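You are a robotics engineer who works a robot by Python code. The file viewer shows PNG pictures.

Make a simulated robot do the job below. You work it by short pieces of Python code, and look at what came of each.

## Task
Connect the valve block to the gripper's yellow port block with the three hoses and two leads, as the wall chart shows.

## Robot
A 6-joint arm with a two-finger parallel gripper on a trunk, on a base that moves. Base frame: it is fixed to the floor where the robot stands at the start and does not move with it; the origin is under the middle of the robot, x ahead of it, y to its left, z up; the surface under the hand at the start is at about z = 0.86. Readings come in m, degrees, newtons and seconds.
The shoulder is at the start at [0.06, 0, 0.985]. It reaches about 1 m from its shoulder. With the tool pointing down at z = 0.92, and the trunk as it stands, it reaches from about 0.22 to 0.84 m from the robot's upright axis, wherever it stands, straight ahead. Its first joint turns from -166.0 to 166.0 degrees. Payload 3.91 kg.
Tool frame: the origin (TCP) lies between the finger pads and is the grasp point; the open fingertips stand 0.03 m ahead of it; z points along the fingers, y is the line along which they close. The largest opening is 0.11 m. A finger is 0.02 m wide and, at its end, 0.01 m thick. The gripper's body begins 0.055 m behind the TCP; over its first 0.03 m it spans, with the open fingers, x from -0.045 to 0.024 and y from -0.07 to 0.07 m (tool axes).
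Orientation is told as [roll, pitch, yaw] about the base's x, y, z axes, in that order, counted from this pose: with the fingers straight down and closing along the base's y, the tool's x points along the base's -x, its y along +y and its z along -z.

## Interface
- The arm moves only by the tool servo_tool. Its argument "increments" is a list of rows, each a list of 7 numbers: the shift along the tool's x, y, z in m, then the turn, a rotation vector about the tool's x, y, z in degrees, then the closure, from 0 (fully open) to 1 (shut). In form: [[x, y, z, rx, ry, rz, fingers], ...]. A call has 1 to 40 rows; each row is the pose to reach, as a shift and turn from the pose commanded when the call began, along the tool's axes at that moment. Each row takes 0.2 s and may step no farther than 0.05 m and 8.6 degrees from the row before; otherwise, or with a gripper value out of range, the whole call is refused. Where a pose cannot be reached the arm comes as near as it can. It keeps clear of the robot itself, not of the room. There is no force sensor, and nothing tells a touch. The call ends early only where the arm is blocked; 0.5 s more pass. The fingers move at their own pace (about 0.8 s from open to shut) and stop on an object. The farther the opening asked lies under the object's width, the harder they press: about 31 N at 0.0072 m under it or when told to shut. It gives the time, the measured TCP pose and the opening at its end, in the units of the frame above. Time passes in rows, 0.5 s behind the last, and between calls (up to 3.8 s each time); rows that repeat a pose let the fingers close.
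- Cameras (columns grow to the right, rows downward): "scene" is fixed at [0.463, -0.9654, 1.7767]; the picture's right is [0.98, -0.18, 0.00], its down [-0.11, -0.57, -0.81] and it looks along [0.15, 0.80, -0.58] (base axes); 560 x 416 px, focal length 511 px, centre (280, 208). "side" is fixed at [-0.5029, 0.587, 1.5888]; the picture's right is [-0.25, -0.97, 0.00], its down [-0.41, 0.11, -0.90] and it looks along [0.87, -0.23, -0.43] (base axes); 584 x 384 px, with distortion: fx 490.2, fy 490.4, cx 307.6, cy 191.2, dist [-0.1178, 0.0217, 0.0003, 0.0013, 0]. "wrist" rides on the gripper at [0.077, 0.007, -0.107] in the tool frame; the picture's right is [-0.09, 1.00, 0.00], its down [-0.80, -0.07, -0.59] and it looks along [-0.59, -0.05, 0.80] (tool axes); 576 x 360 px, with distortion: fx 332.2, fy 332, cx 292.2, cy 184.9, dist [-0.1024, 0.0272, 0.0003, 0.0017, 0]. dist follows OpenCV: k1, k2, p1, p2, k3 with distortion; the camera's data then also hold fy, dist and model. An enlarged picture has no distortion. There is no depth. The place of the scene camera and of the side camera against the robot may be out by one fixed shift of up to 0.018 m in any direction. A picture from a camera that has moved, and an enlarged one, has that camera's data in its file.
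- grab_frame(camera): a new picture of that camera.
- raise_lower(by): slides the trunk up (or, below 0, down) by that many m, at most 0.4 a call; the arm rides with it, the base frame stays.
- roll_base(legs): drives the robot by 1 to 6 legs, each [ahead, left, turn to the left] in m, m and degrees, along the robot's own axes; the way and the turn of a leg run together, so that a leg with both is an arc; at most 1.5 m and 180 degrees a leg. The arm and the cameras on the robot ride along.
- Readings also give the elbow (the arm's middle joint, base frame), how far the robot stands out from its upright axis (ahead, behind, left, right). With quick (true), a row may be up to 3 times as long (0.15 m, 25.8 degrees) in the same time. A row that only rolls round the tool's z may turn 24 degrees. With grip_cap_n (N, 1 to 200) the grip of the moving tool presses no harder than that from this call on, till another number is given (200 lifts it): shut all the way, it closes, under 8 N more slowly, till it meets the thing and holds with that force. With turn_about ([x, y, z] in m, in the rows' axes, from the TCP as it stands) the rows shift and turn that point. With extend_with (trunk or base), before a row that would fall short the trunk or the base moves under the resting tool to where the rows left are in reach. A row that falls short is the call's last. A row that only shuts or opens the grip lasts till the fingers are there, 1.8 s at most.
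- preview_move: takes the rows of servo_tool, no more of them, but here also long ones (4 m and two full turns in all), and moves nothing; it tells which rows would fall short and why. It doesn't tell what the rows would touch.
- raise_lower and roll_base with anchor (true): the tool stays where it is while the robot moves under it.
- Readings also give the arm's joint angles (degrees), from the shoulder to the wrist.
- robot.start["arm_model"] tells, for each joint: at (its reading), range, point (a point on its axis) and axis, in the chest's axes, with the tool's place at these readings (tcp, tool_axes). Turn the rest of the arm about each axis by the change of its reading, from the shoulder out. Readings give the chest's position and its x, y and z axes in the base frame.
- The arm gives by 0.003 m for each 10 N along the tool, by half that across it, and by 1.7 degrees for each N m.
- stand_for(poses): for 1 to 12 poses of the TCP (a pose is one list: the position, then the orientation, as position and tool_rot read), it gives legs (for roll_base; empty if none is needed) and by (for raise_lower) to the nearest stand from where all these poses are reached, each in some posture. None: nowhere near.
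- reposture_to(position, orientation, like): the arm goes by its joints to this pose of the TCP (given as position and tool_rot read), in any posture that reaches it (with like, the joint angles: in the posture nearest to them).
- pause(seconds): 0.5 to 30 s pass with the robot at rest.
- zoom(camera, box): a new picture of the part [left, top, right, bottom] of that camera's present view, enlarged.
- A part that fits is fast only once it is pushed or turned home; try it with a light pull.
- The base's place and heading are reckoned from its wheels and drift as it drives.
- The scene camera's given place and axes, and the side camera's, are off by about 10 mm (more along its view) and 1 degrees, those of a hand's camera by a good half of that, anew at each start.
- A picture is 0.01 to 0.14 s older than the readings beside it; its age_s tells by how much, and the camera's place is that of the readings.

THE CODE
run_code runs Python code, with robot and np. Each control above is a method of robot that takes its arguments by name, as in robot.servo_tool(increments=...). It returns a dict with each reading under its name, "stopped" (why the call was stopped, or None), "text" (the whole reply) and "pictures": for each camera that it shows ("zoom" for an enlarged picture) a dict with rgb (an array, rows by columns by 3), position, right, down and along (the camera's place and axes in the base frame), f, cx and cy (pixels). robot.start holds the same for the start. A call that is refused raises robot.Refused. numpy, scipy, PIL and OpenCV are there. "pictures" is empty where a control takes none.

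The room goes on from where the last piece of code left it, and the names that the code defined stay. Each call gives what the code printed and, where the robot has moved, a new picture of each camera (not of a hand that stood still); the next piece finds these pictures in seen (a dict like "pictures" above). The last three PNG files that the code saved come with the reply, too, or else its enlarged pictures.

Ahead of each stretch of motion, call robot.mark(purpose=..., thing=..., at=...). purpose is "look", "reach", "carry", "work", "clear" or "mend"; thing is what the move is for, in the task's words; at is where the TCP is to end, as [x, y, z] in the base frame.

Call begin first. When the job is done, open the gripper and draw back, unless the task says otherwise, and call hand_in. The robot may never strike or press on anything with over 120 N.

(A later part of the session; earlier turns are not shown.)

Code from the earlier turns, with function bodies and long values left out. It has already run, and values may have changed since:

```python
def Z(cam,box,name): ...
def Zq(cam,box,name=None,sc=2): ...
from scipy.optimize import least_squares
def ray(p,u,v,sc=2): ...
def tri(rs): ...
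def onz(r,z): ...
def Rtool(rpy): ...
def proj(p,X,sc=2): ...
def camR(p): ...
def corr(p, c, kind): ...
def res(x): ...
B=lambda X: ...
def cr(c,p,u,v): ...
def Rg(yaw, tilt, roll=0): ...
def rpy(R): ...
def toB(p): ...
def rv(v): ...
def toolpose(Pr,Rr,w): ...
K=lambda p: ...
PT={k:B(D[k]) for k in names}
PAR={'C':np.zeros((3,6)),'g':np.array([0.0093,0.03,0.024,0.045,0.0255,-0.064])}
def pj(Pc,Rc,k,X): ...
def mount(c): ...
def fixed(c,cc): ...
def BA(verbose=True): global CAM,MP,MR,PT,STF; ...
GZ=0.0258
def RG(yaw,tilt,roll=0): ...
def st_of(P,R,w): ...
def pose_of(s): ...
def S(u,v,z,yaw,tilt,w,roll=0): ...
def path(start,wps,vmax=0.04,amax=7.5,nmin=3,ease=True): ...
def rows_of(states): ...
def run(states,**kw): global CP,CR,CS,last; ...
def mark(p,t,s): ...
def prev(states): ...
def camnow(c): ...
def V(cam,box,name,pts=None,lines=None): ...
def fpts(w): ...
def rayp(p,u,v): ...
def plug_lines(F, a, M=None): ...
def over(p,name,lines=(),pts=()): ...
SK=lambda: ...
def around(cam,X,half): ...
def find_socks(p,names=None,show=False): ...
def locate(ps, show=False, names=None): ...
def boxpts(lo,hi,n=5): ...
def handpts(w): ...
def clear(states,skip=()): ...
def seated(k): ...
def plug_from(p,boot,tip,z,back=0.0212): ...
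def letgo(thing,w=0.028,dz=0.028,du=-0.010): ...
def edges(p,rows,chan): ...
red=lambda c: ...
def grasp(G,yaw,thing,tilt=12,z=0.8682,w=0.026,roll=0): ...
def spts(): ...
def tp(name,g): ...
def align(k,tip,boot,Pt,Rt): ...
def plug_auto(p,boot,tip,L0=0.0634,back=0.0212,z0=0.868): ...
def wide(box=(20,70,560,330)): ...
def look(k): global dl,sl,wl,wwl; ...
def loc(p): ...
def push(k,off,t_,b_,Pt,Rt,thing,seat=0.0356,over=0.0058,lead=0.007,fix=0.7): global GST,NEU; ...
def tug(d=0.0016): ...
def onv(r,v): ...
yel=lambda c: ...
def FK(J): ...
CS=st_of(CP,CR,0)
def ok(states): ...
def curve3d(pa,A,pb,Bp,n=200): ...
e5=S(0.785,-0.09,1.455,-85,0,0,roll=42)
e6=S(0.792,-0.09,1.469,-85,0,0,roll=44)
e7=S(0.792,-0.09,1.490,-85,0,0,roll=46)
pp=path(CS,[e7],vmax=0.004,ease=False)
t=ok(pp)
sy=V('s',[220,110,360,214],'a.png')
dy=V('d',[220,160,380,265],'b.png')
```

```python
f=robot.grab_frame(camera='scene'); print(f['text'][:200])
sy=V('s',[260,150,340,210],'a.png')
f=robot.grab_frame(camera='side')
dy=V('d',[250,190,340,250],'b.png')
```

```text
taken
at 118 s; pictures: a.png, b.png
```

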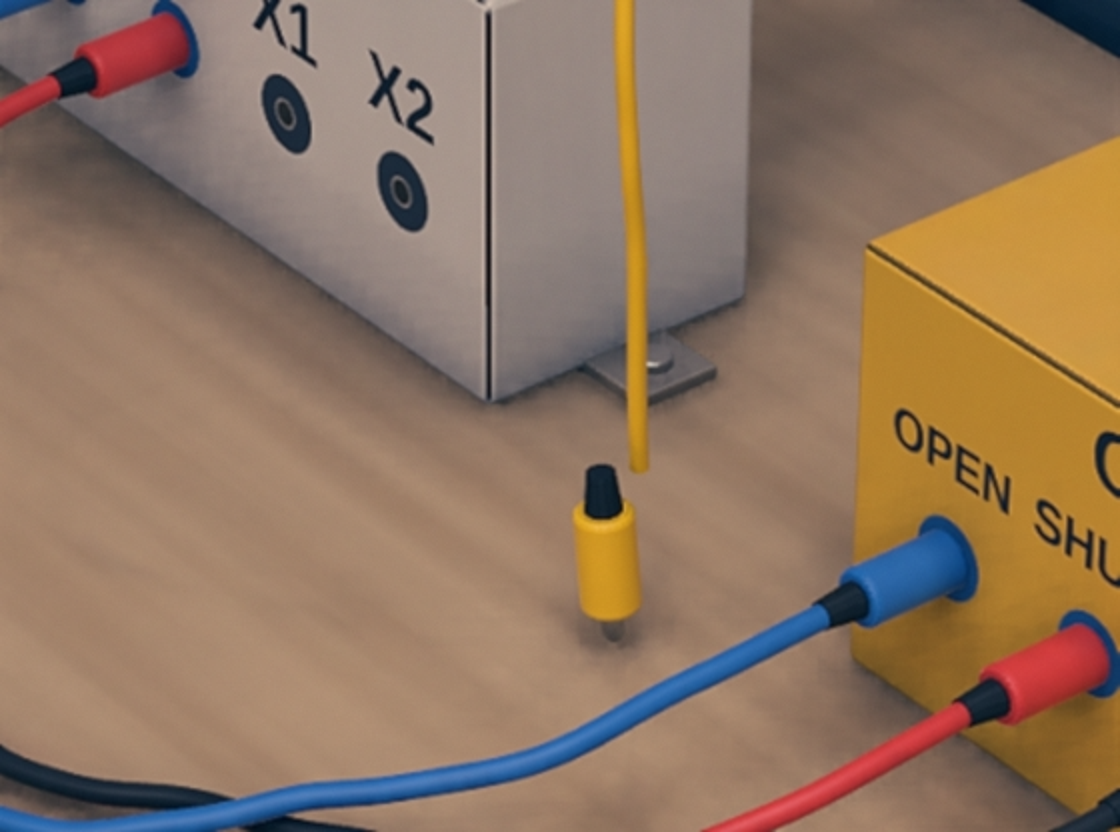

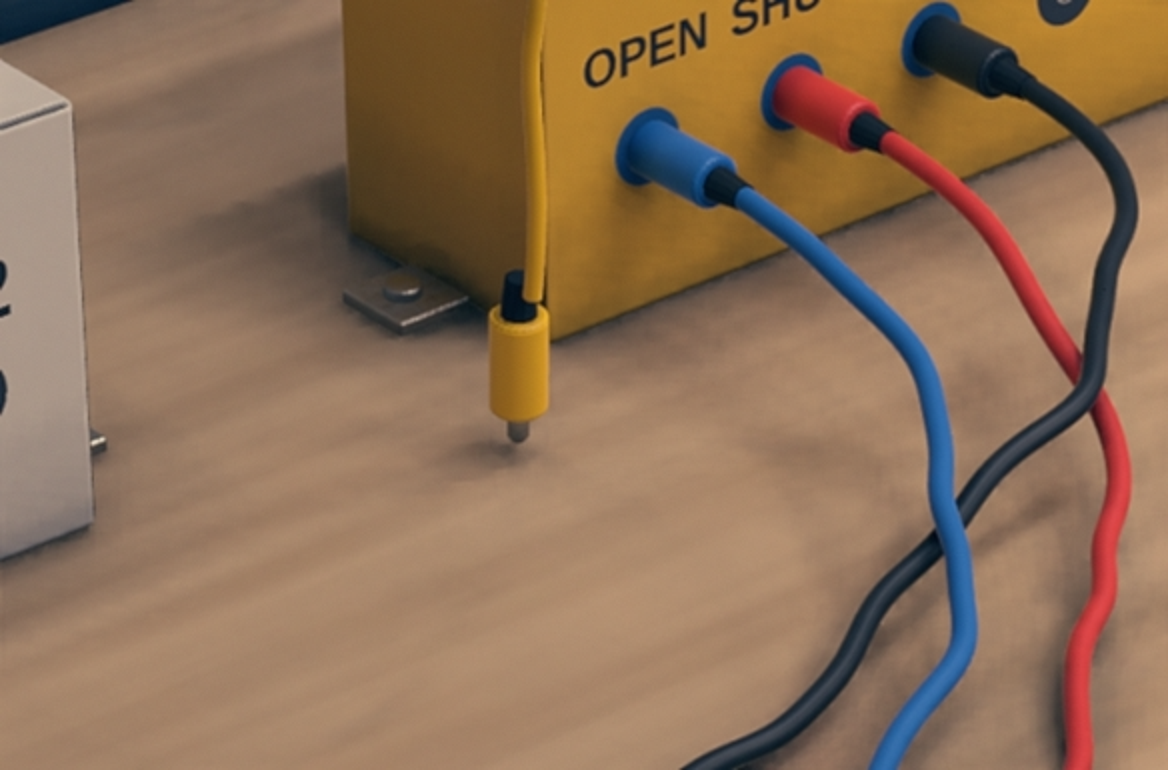

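```python
print('tip',tri([rayp(sy,612,632),rayp(dy,518,432)]),'boot',tri([rayp(sy,600,470),rayp(dy,515,277)]))
def ycent(rgb,box):
    im=rgb[box[1]:box[3],box[0]:box[2]].astype(float); m=((im[...,0]-im[...,2])>95)&(im[...,1]>0.68*im[...,0]); ys,xs=np.nonzero(m); return xs.mean()+box[0] if len(xs) else None,len(xs)
for i in range(6):
    robot.pause(seconds=0.5)
    f=robot.grab_frame(camera='scene'); print(ycent(f['pictures']['scene']['rgb'],(270,186,319,197)))
sy=V('s',[260,150,340,210],'a.png')
```

```text
tip (array([ 0.8122, -0.0313,  0.866 ]), [0.0015116600903347334, 0.0015116600903344421]) boot (array([ 0.8097, -0.0292,  0.9088]), [0.0011878578801693923, 0.0011878578801695608])
(np.float64(304.55555555555554), 27)
(np.float64(289.1666666666667), 30)
(np.float64(300.44827586206895), 29)
(np.float64(298.1515151515151), 33)
(np.float64(291.05882352941177), 34)
(np.float64(303.93939393939394), 33)
at 125 s; pictures: scene, wrist, side, a.png
```

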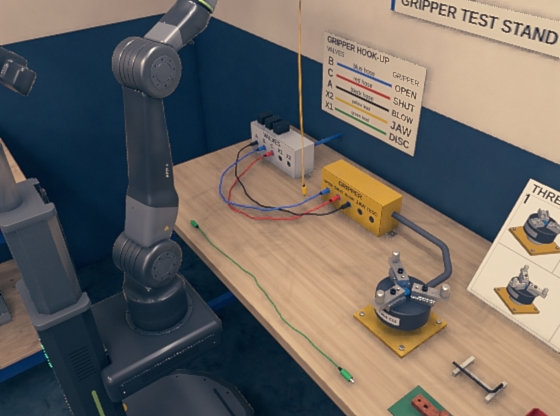

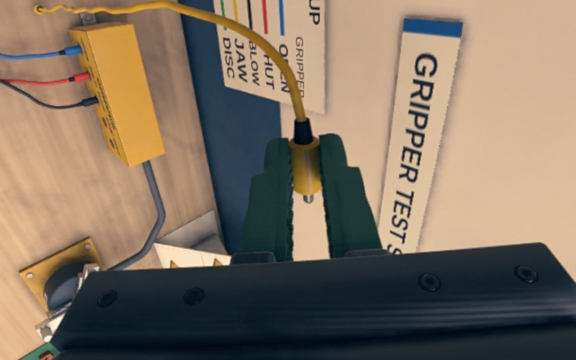

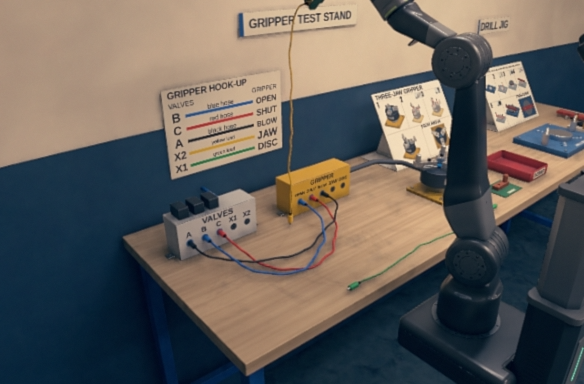

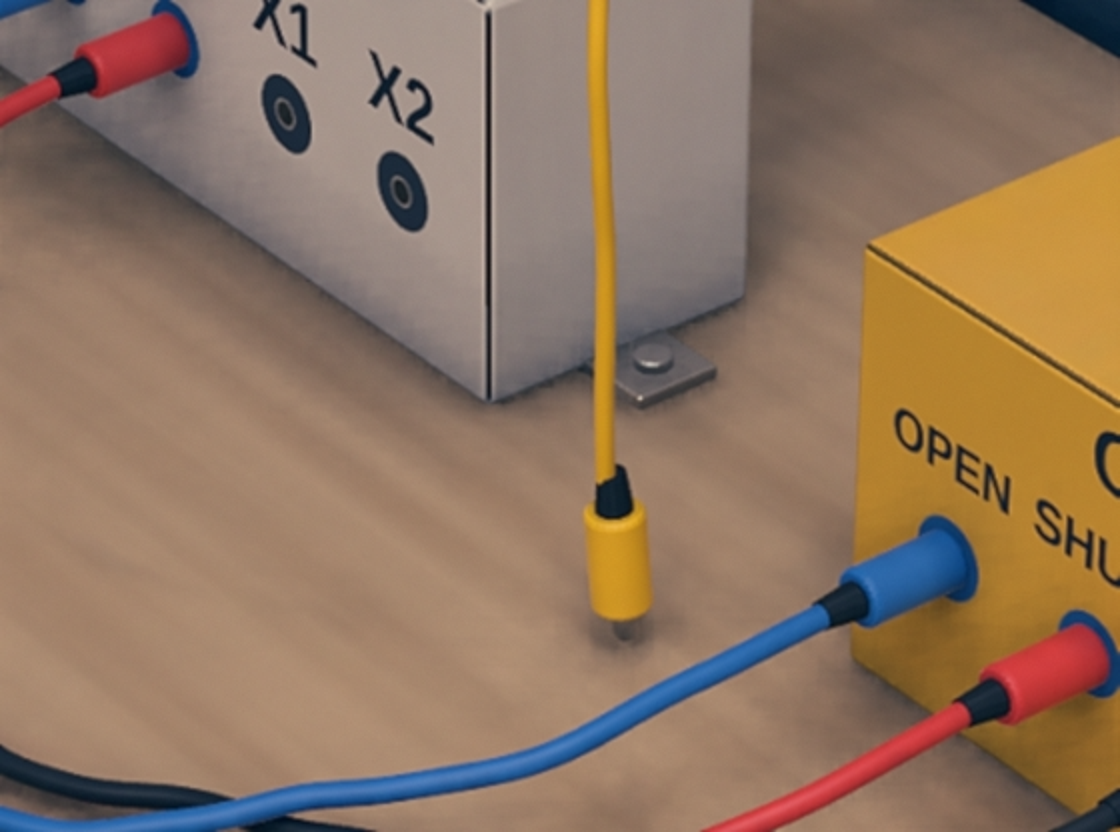

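```python
e8=S(0.795,-0.057,1.490,-85,0,0,roll=46)
p1=path(CS,[e8],vmax=0.0048,ease=False)
e9=S(0.655,-0.075,1.32,-78,0,0,roll=22)
p2=path(e8,[S(0.765,-0.057,1.465,-85,0,0,roll=42),S(0.715,-0.062,1.41,-83,0,0,roll=33),e9],vmax=0.022)
pp=p1+p2
t=ok(pp); assert t.startswith('every row'),t
mark('carry','yellow lead',e9)
r=run(pp)
sy=V('s',[220,120,360,224],'a.png')
dy=V('d',[220,170,380,275],'b.png')
```

```text
n 20 stopped None t 133.1 cmd [  0.655  -0.075   1.32  -78.      0.     22.      0.   ] 
  meas-cmd mm [-1.7453 -1.7014 -1.2213] deg [ 0.1187 -0.0769  0.1325] width 0.0126 J [-20.6, 1.5, 0.0, 62.3, -3.2, 94.4, 97.7] [-0.4, 0.14]
at 133 s; pictures: scene, wrist, side, a.png, b.png
```

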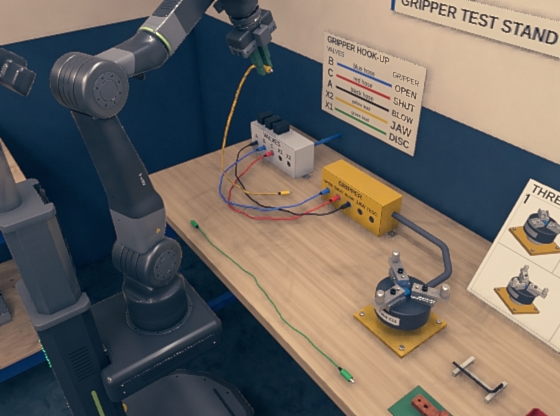

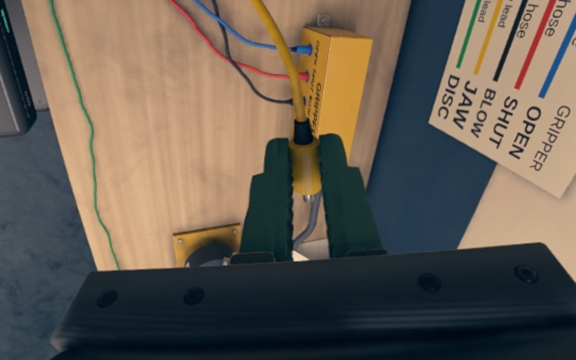

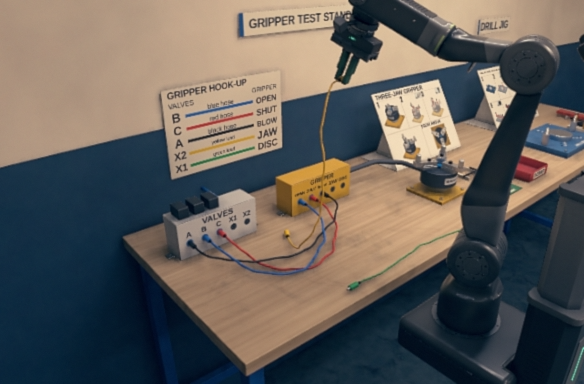

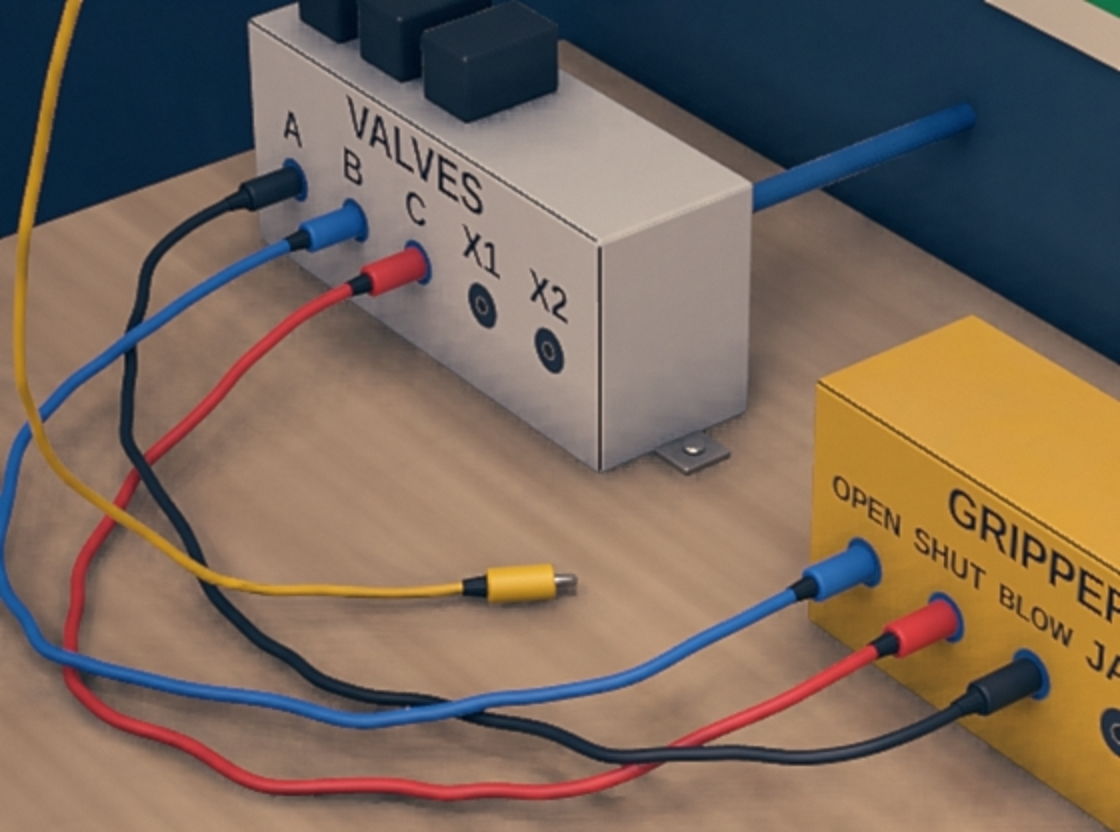

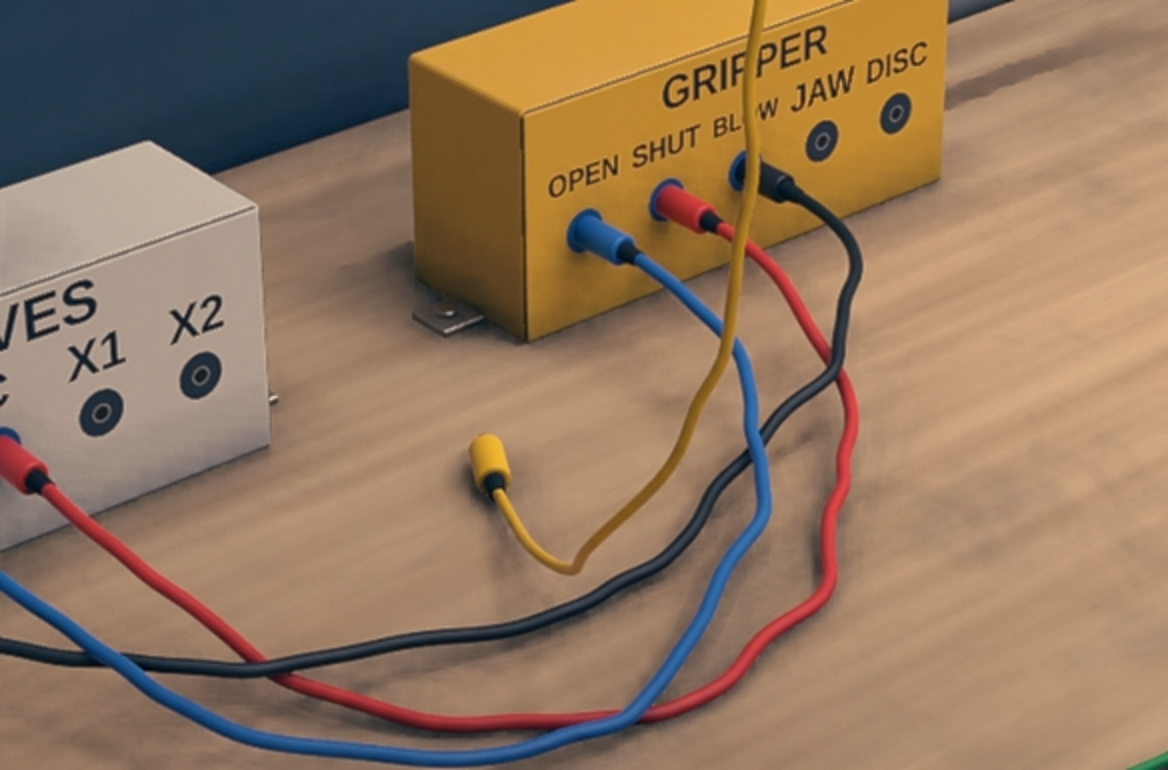

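```python
pre=S(0.811,PT['JAW'][1]-0.001,0.9055,0.2,0,0)
pp=path(CS,[S(0.585,-0.125,1.18,-65,0,0,roll=8),S(0.615,-0.225,1.04,-35,0,0),S(0.76,-0.243,0.945,-5,0,0),pre],vmax=0.035)
clear(pp); t=ok(pp); assert t.startswith('every row'),t
mark('carry','yellow lead',pre)
r=run(pp)
Pt,Rt=look('JAW')
```

```text
clearance mm {'yellow': 21.6, 'plugBLOW': 21.2}
n 19 stopped None t 137.9 cmd [ 0.811  -0.2385  0.9055  0.2     0.      0.      0.    ] 
  meas-cmd mm [-2.0289 -0.7032  2.8   ] deg [-0.1015  0.3996  0.033 ] width 0.0126 J [3.5, 41.8, 0.0, 73.5, -0.1, 65.0, -3.6] [-0.4, 0.14]
b.png JAW [673.5 363.1]
c.png JAW [468.2 319.4]
used ['DISC', 'JAW', 'DISC'] G true [ 0.8088 -0.2386  0.9093] rot [-0.0498 -0.0027  0.0497] res 0.1
at 138 s; pictures: scene, wrist, side, a.png, b.png, c.png
```

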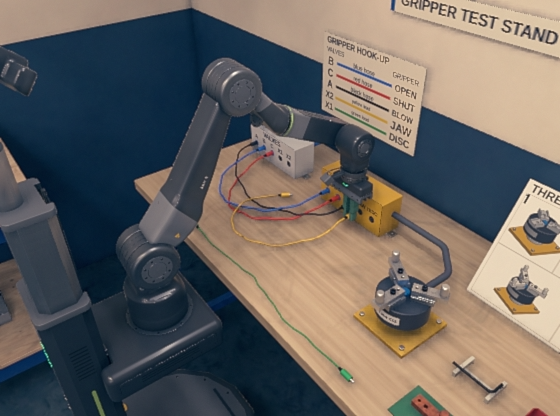

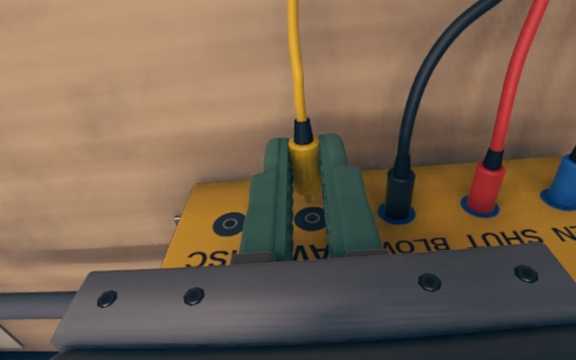

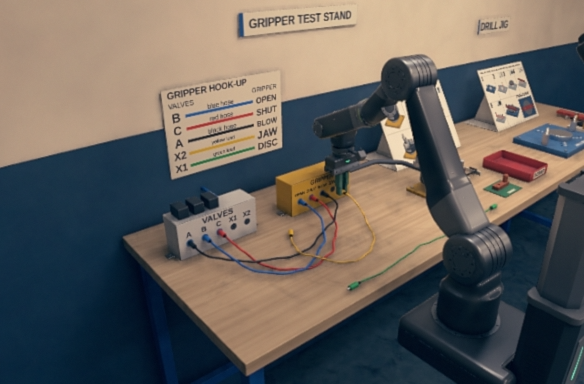

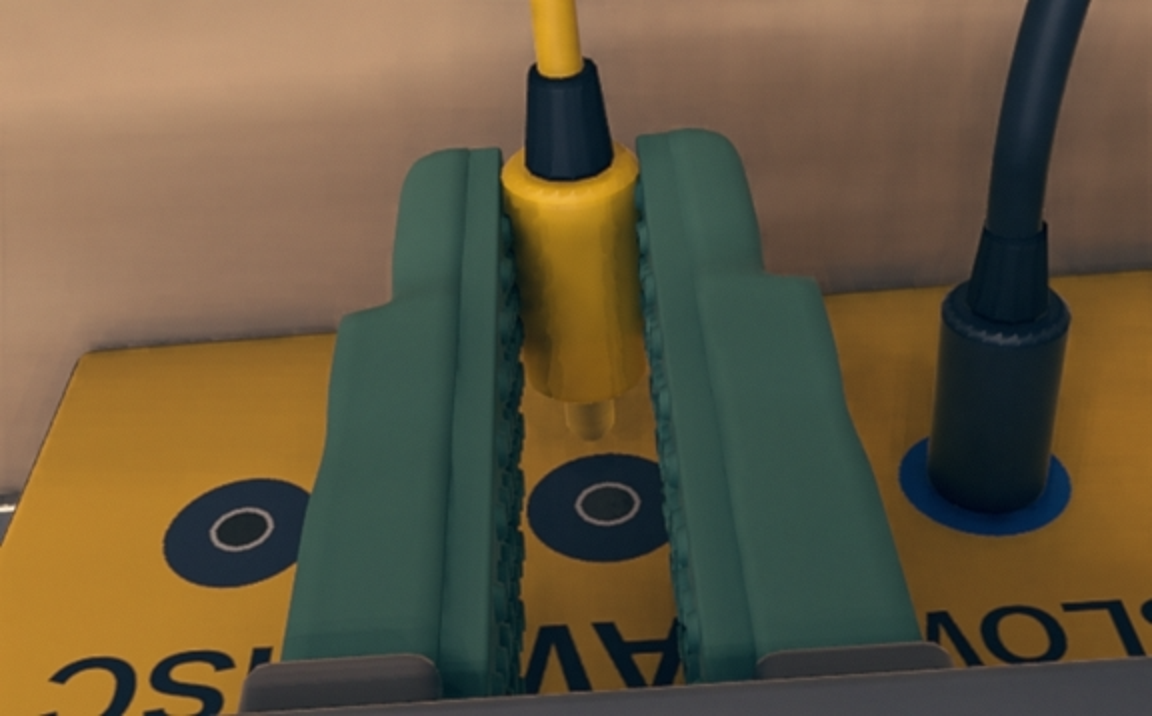

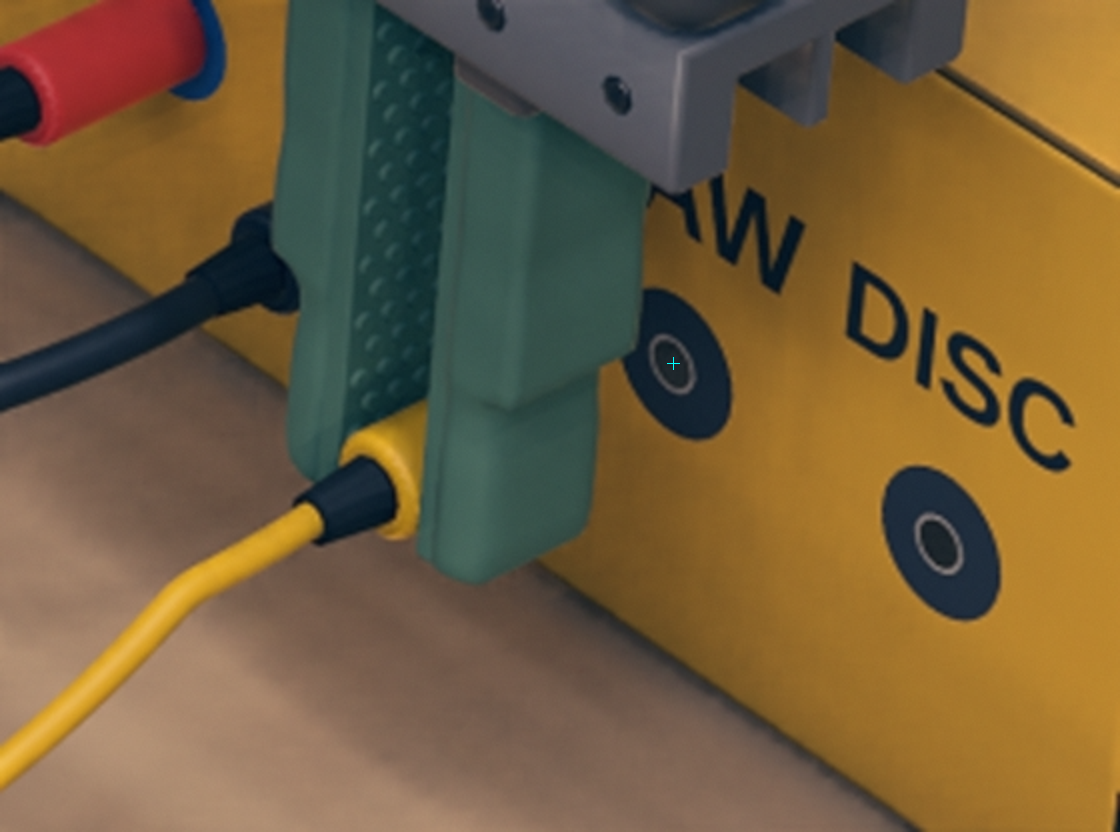

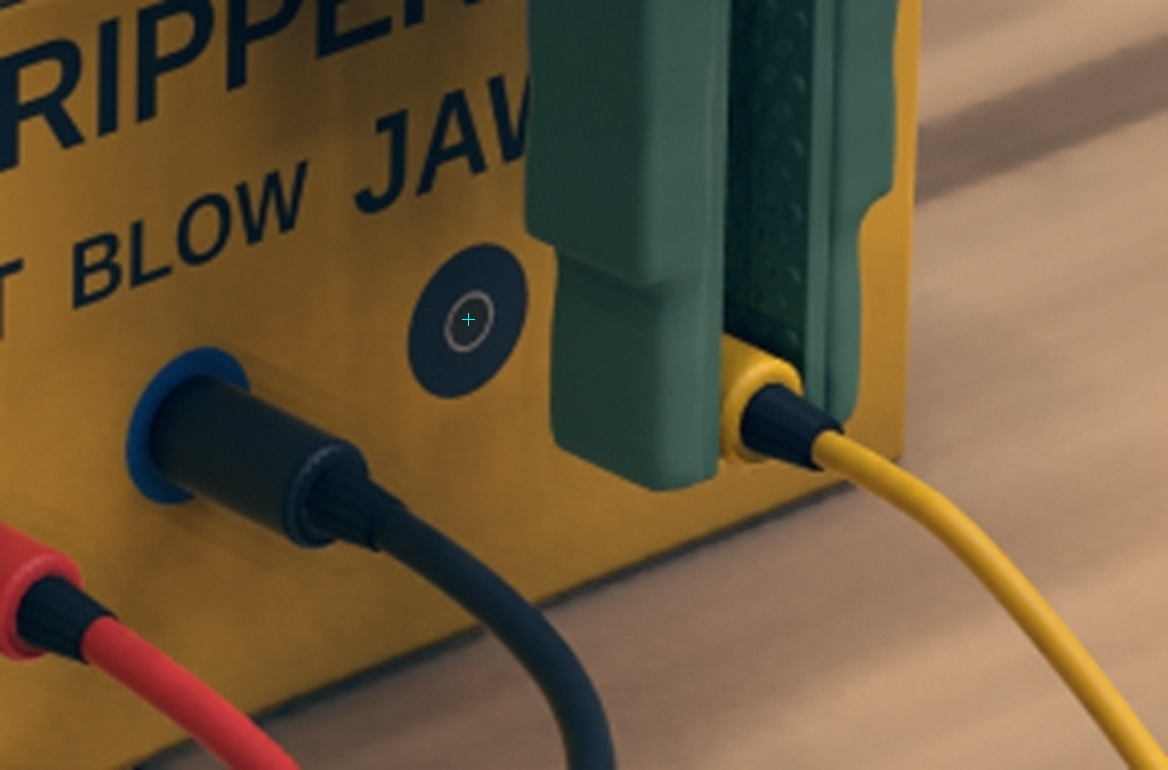

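```python
def align_lead(k,tipw,boot,Pt,Rt,L0=0.0432,extra={}):
    cams={'w':dict(wl,cam=(Pt+Rt@MP,Rt@MR)),'s':sl,'d':dl}
    def f(x):
        b,t=x[:3],x[3:]
        r=[(pj(*cams[c]['cam'],cams[c]['K'],b)-uv)/(1.5 if c=='w' else 2) for c,uv in boot.items()]
        r+=[(pj(*cams[c]['cam'],cams[c]['K'],t)-uv)/2 for c,uv in {'w':tipw,**extra}.items()]
        r.append([(np.linalg.norm(t-b)-L0)/0.0003,(t[2]-b[2])/0.0005])
        return np.concatenate(r)
    s=least_squares(f,np.r_[PT[k]-[0.06,0,0],PT[k]-[0.017,0,0]],x_scale=.001); b,t=s.x[:3],s.x[3:]; a=t-b; G=Pt+Rt@[0,0,GZ]
    print('res',s.fun.round(1),'tip',t,'boot',b,'len',np.linalg.norm(a).round(4))
    print('socket-tip mm',(PT[k]-t)*1000,'yaw',np.degrees(np.arctan2(a[1],a[0])).round(2),'pitch up',np.degrees(np.arctan2(a[2],a[0])).round(2),'tip-G',(t-G)*1000,'boot-G',(b-G)*1000)
    return PT[k]-t,t,b
off,t_,b_=align_lead('JAW',(590,419),{'w':(562,65),'s':(308,522),'d':(828,448)},Pt,Rt)
for nm,uv in(('s-2',(618,95)),('s-1',(492,11))): print(nm,pj(*sl['cam'],sl['K'],Pt+Rt@tp(('s',int(nm[1:])),PAR['g'])),uv)
for k,uv in(('BLOW',(985,483)),): print(pj(Pt+Rt@MP,Rt@MR,wl['K'],PT[k]+[0.0005,0,0]),uv)
```

```text
res [-0.7 -0.2 -0.2 -0.5 -1.2 -0.3 -0.  -0.6  0.7  0.9] tip [ 0.8317 -0.2387  0.9107] boot [ 0.7883 -0.2387  0.9103] len 0.0434
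socket-tip mm [17.7015  1.1926 -4.989 ] yaw -0.03 pitch up 0.59 tip-G [22.909  -0.0816  1.3955] boot-G [-20.4891  -0.0619   0.9518]
s-2 [609.7648  94.3644] (618, 95)
s-1 [483.8114  12.307 ] (492, 11)
[983.8083 479.8866] (985, 483)
at 138 s; pictures: none, as the robot has not moved
```

```python
s=CS.copy(); s[0]+=0.0115; s[1]+=off[1]; s[2]+=off[2]+0.0001; s[4]-=0.2
mark('carry','yellow lead',s)
r=run([CS+(s-CS)*0.55,s])
Pt,Rt=look('JAW')
```

```text
n 2 stopped None t 138.7 cmd [ 0.8225 -0.2373  0.9006  0.2    -0.2     0.      0.    ] 
  meas-cmd mm [-2.7222 -0.102   1.7892] deg [-0.1011  0.2996  0.0332] width 0.0126 J [3.3, 43.5, 0.0, 71.5, -0.1, 65.4, -3.4] [-0.4, 0.14]
b.png JAW [673.5 363.1]
c.png JAW [468.2 319.4]
used ['DISC', 'JAW', 'DISC'] G true [ 0.8203 -0.2372  0.9038] rot [-0.0457 -0.001   0.0494] res 0.1
at 139 s; pictures: scene, wrist, side, a.png, b.png, c.png
```

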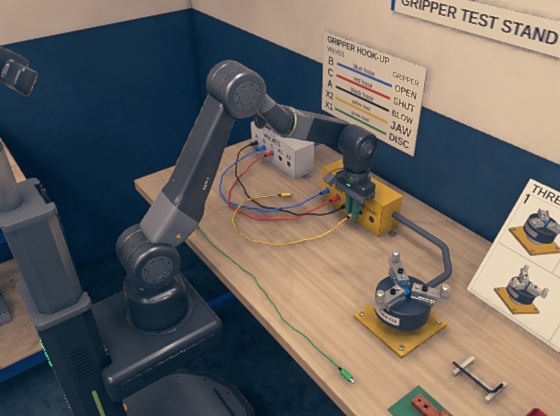

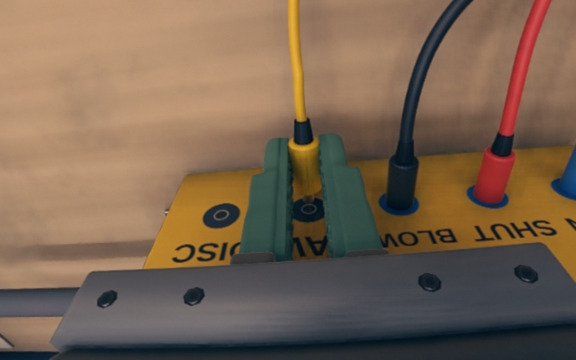

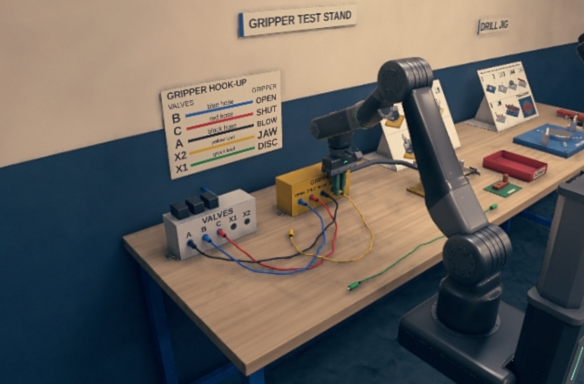

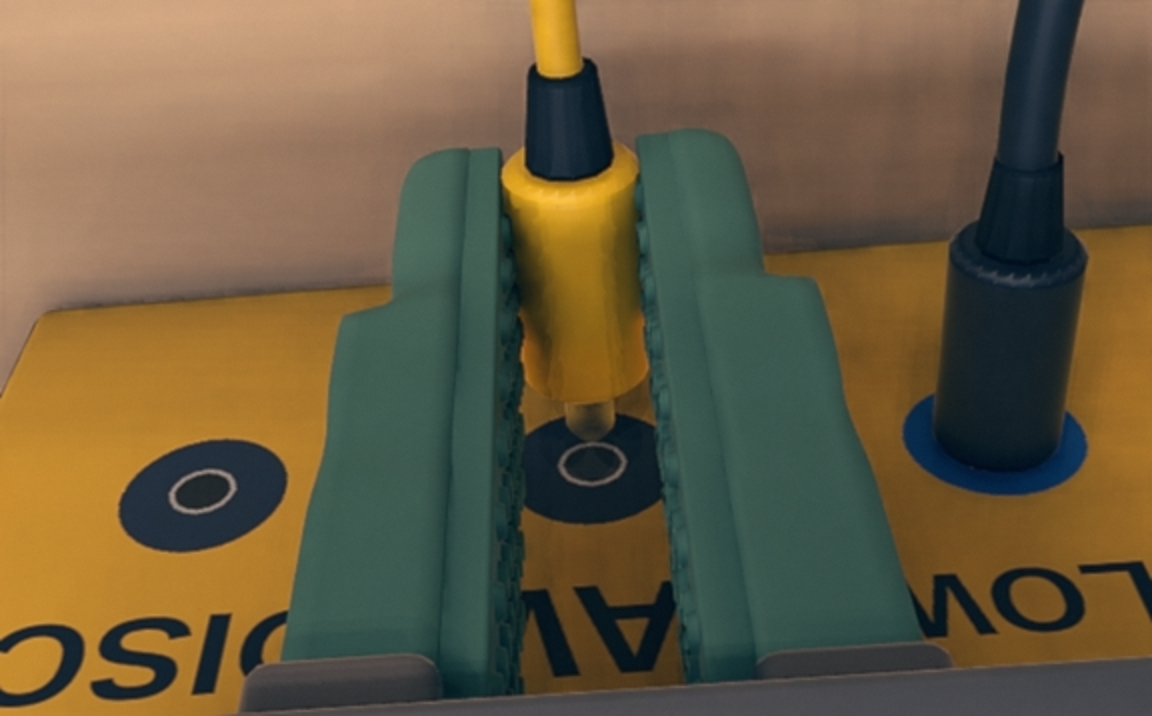

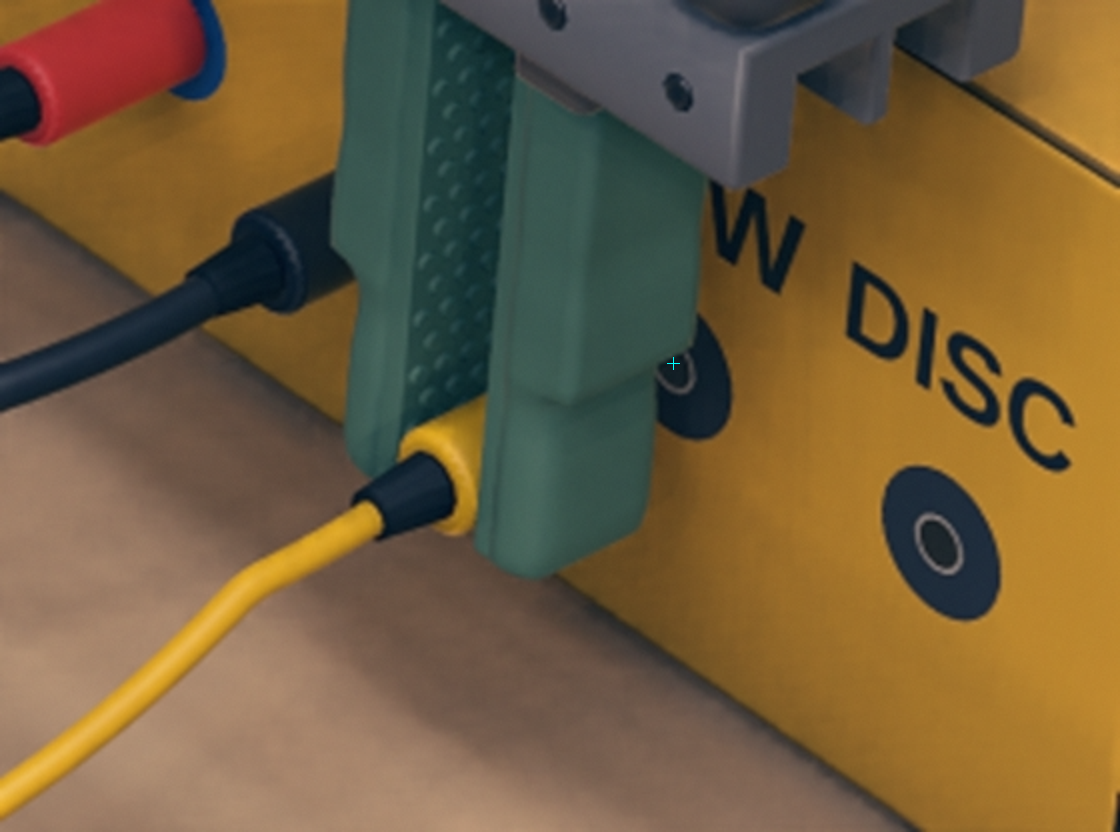

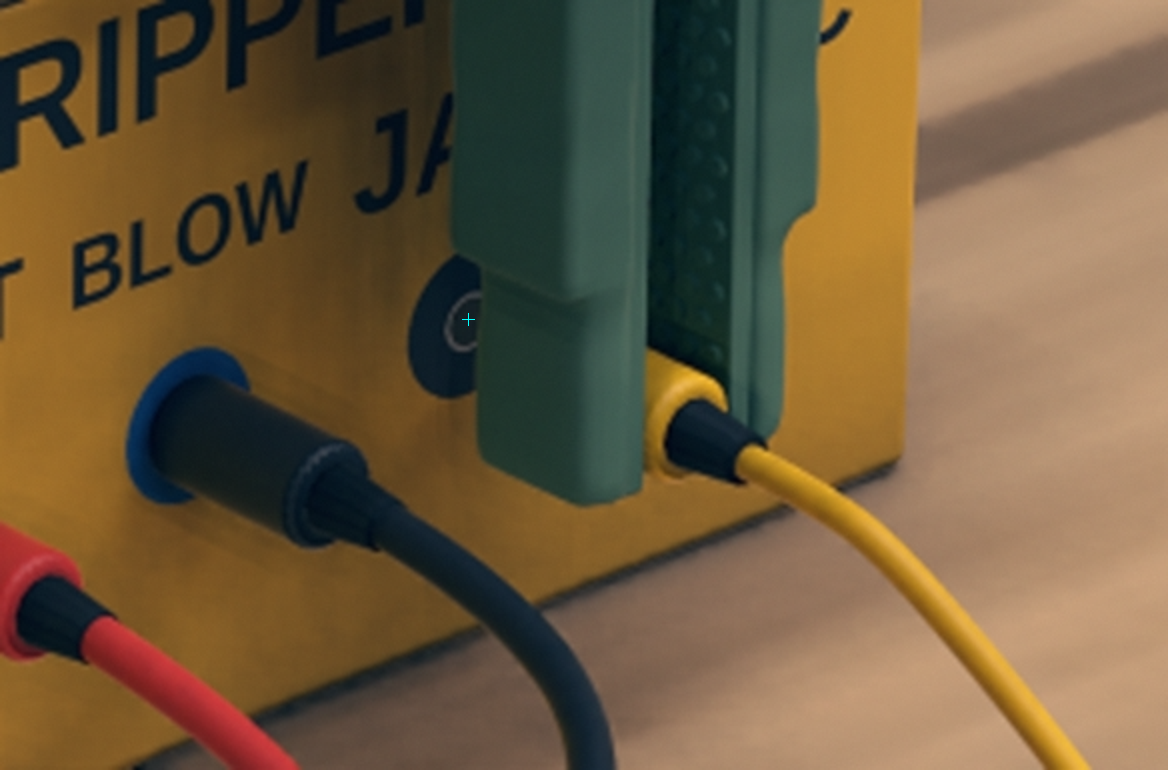

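```python
off,t_,b_=align_lead('JAW',(590,419),{'w':(562,65),'s':(368,518),'d':(752,463)},Pt,Rt)
assert np.abs(off[1:]).max()<0.0015
Pt2,Rt2=push('JAW',off,t_,b_,Pt,Rt,'yellow lead',lead=0.002,over=0.005,fix=0.4)
```

```text
res [-0.6 -0.7  0.2 -0.2 -1.7 -0.9 -0.  -0.6  0.7  0.9] tip [ 0.8432 -0.2373  0.9052] boot [ 0.7998 -0.2373  0.9047] len 0.0434
socket-tip mm [ 6.2224 -0.1981  0.592 ] yaw -0.05 pitch up 0.58 tip-G [22.8663 -0.0808  1.3773] boot-G [-20.53    -0.0404   0.9411]
neutral 0.8365 expected G at stop 0.8343
clearance mm {'yellow': 0.0, 'plugBLOW': 17.6}
n 4 stopped None t 139.7 cmd [ 0.8415 -0.2376  0.9013  0.3013 -0.4303  0.      0.    ] 
  meas-cmd mm [-7.465  -2.5568  1.6058] deg [-0.0031  0.6697 -0.0687] width 0.0126 J [3.3, 45.5, 0.0, 67.8, 0.0, 67.8, -3.5] [-0.4, 0.14]
used ['DISC', 'DISC'] G true [ 0.8378 -0.2394  0.8992] rot [-0.002   0.0104 -0.0053] res 0.0
at 140 s; pictures: scene, wrist, side, a.png
```

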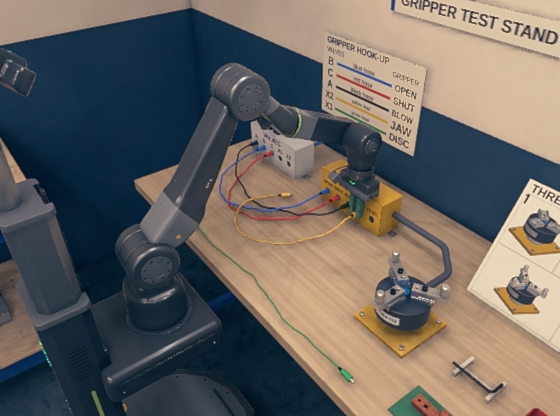

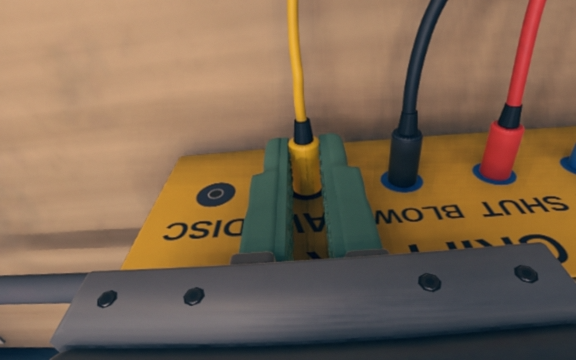

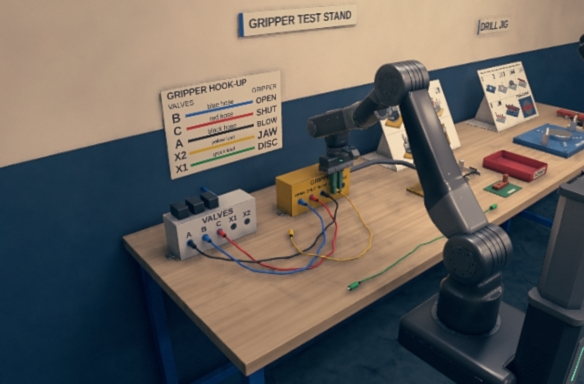

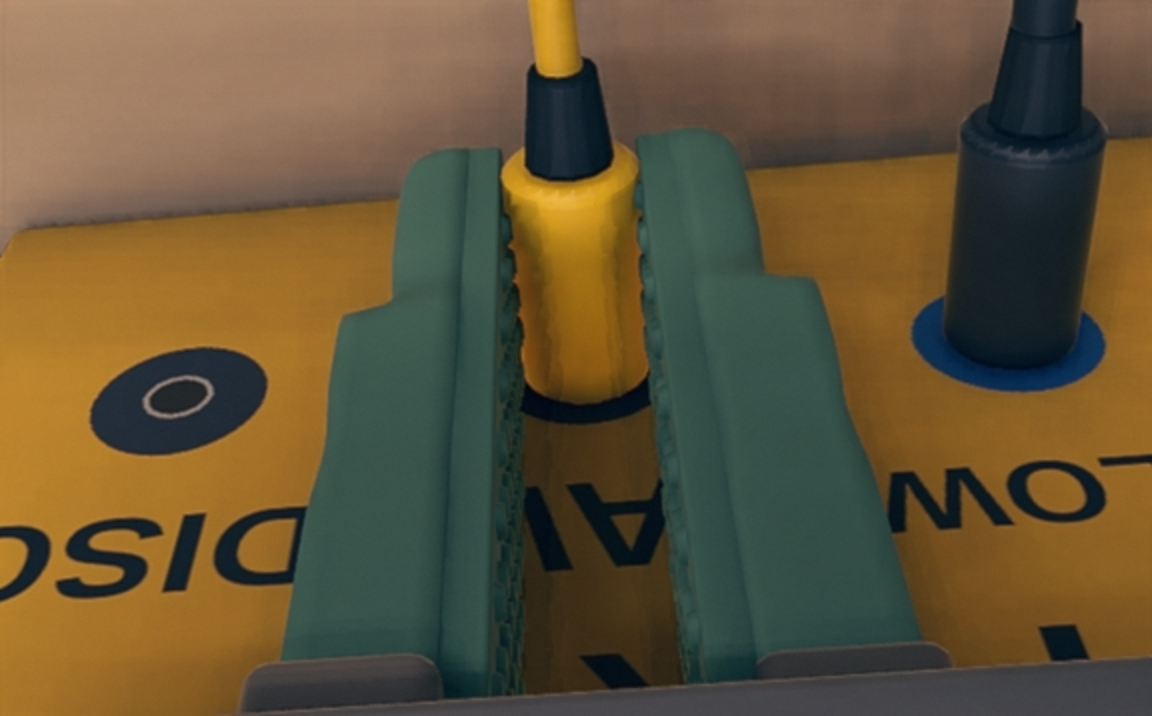

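```python
NEU=0.8365
Pt3,Rt3=tug(0.0012)
sb=V('s',[250,170,320,222],'b.png')
db=V('d',[255,210,335,262],'c.png')
```

```text
n 2 stopped None t 140.3 cmd [ 0.8353 -0.2376  0.9013  0.3013 -0.4303  0.      0.    ] 
  meas-cmd mm [-1.47   -2.5588  1.4058] deg [-0.0004  0.0697  0.0313] width 0.0126 J [3.2, 45.1, 0.0, 68.6, -0.1, 66.8, -3.4] [-0.4, 0.14]
used ['DISC', 'DISC'] G true [ 0.8358 -0.2384  0.9019] rot [-0.0021 -0.0018 -0.0009] res 0.0
at 140 s; pictures: scene, wrist, side, a.png, b.png, c.png
```

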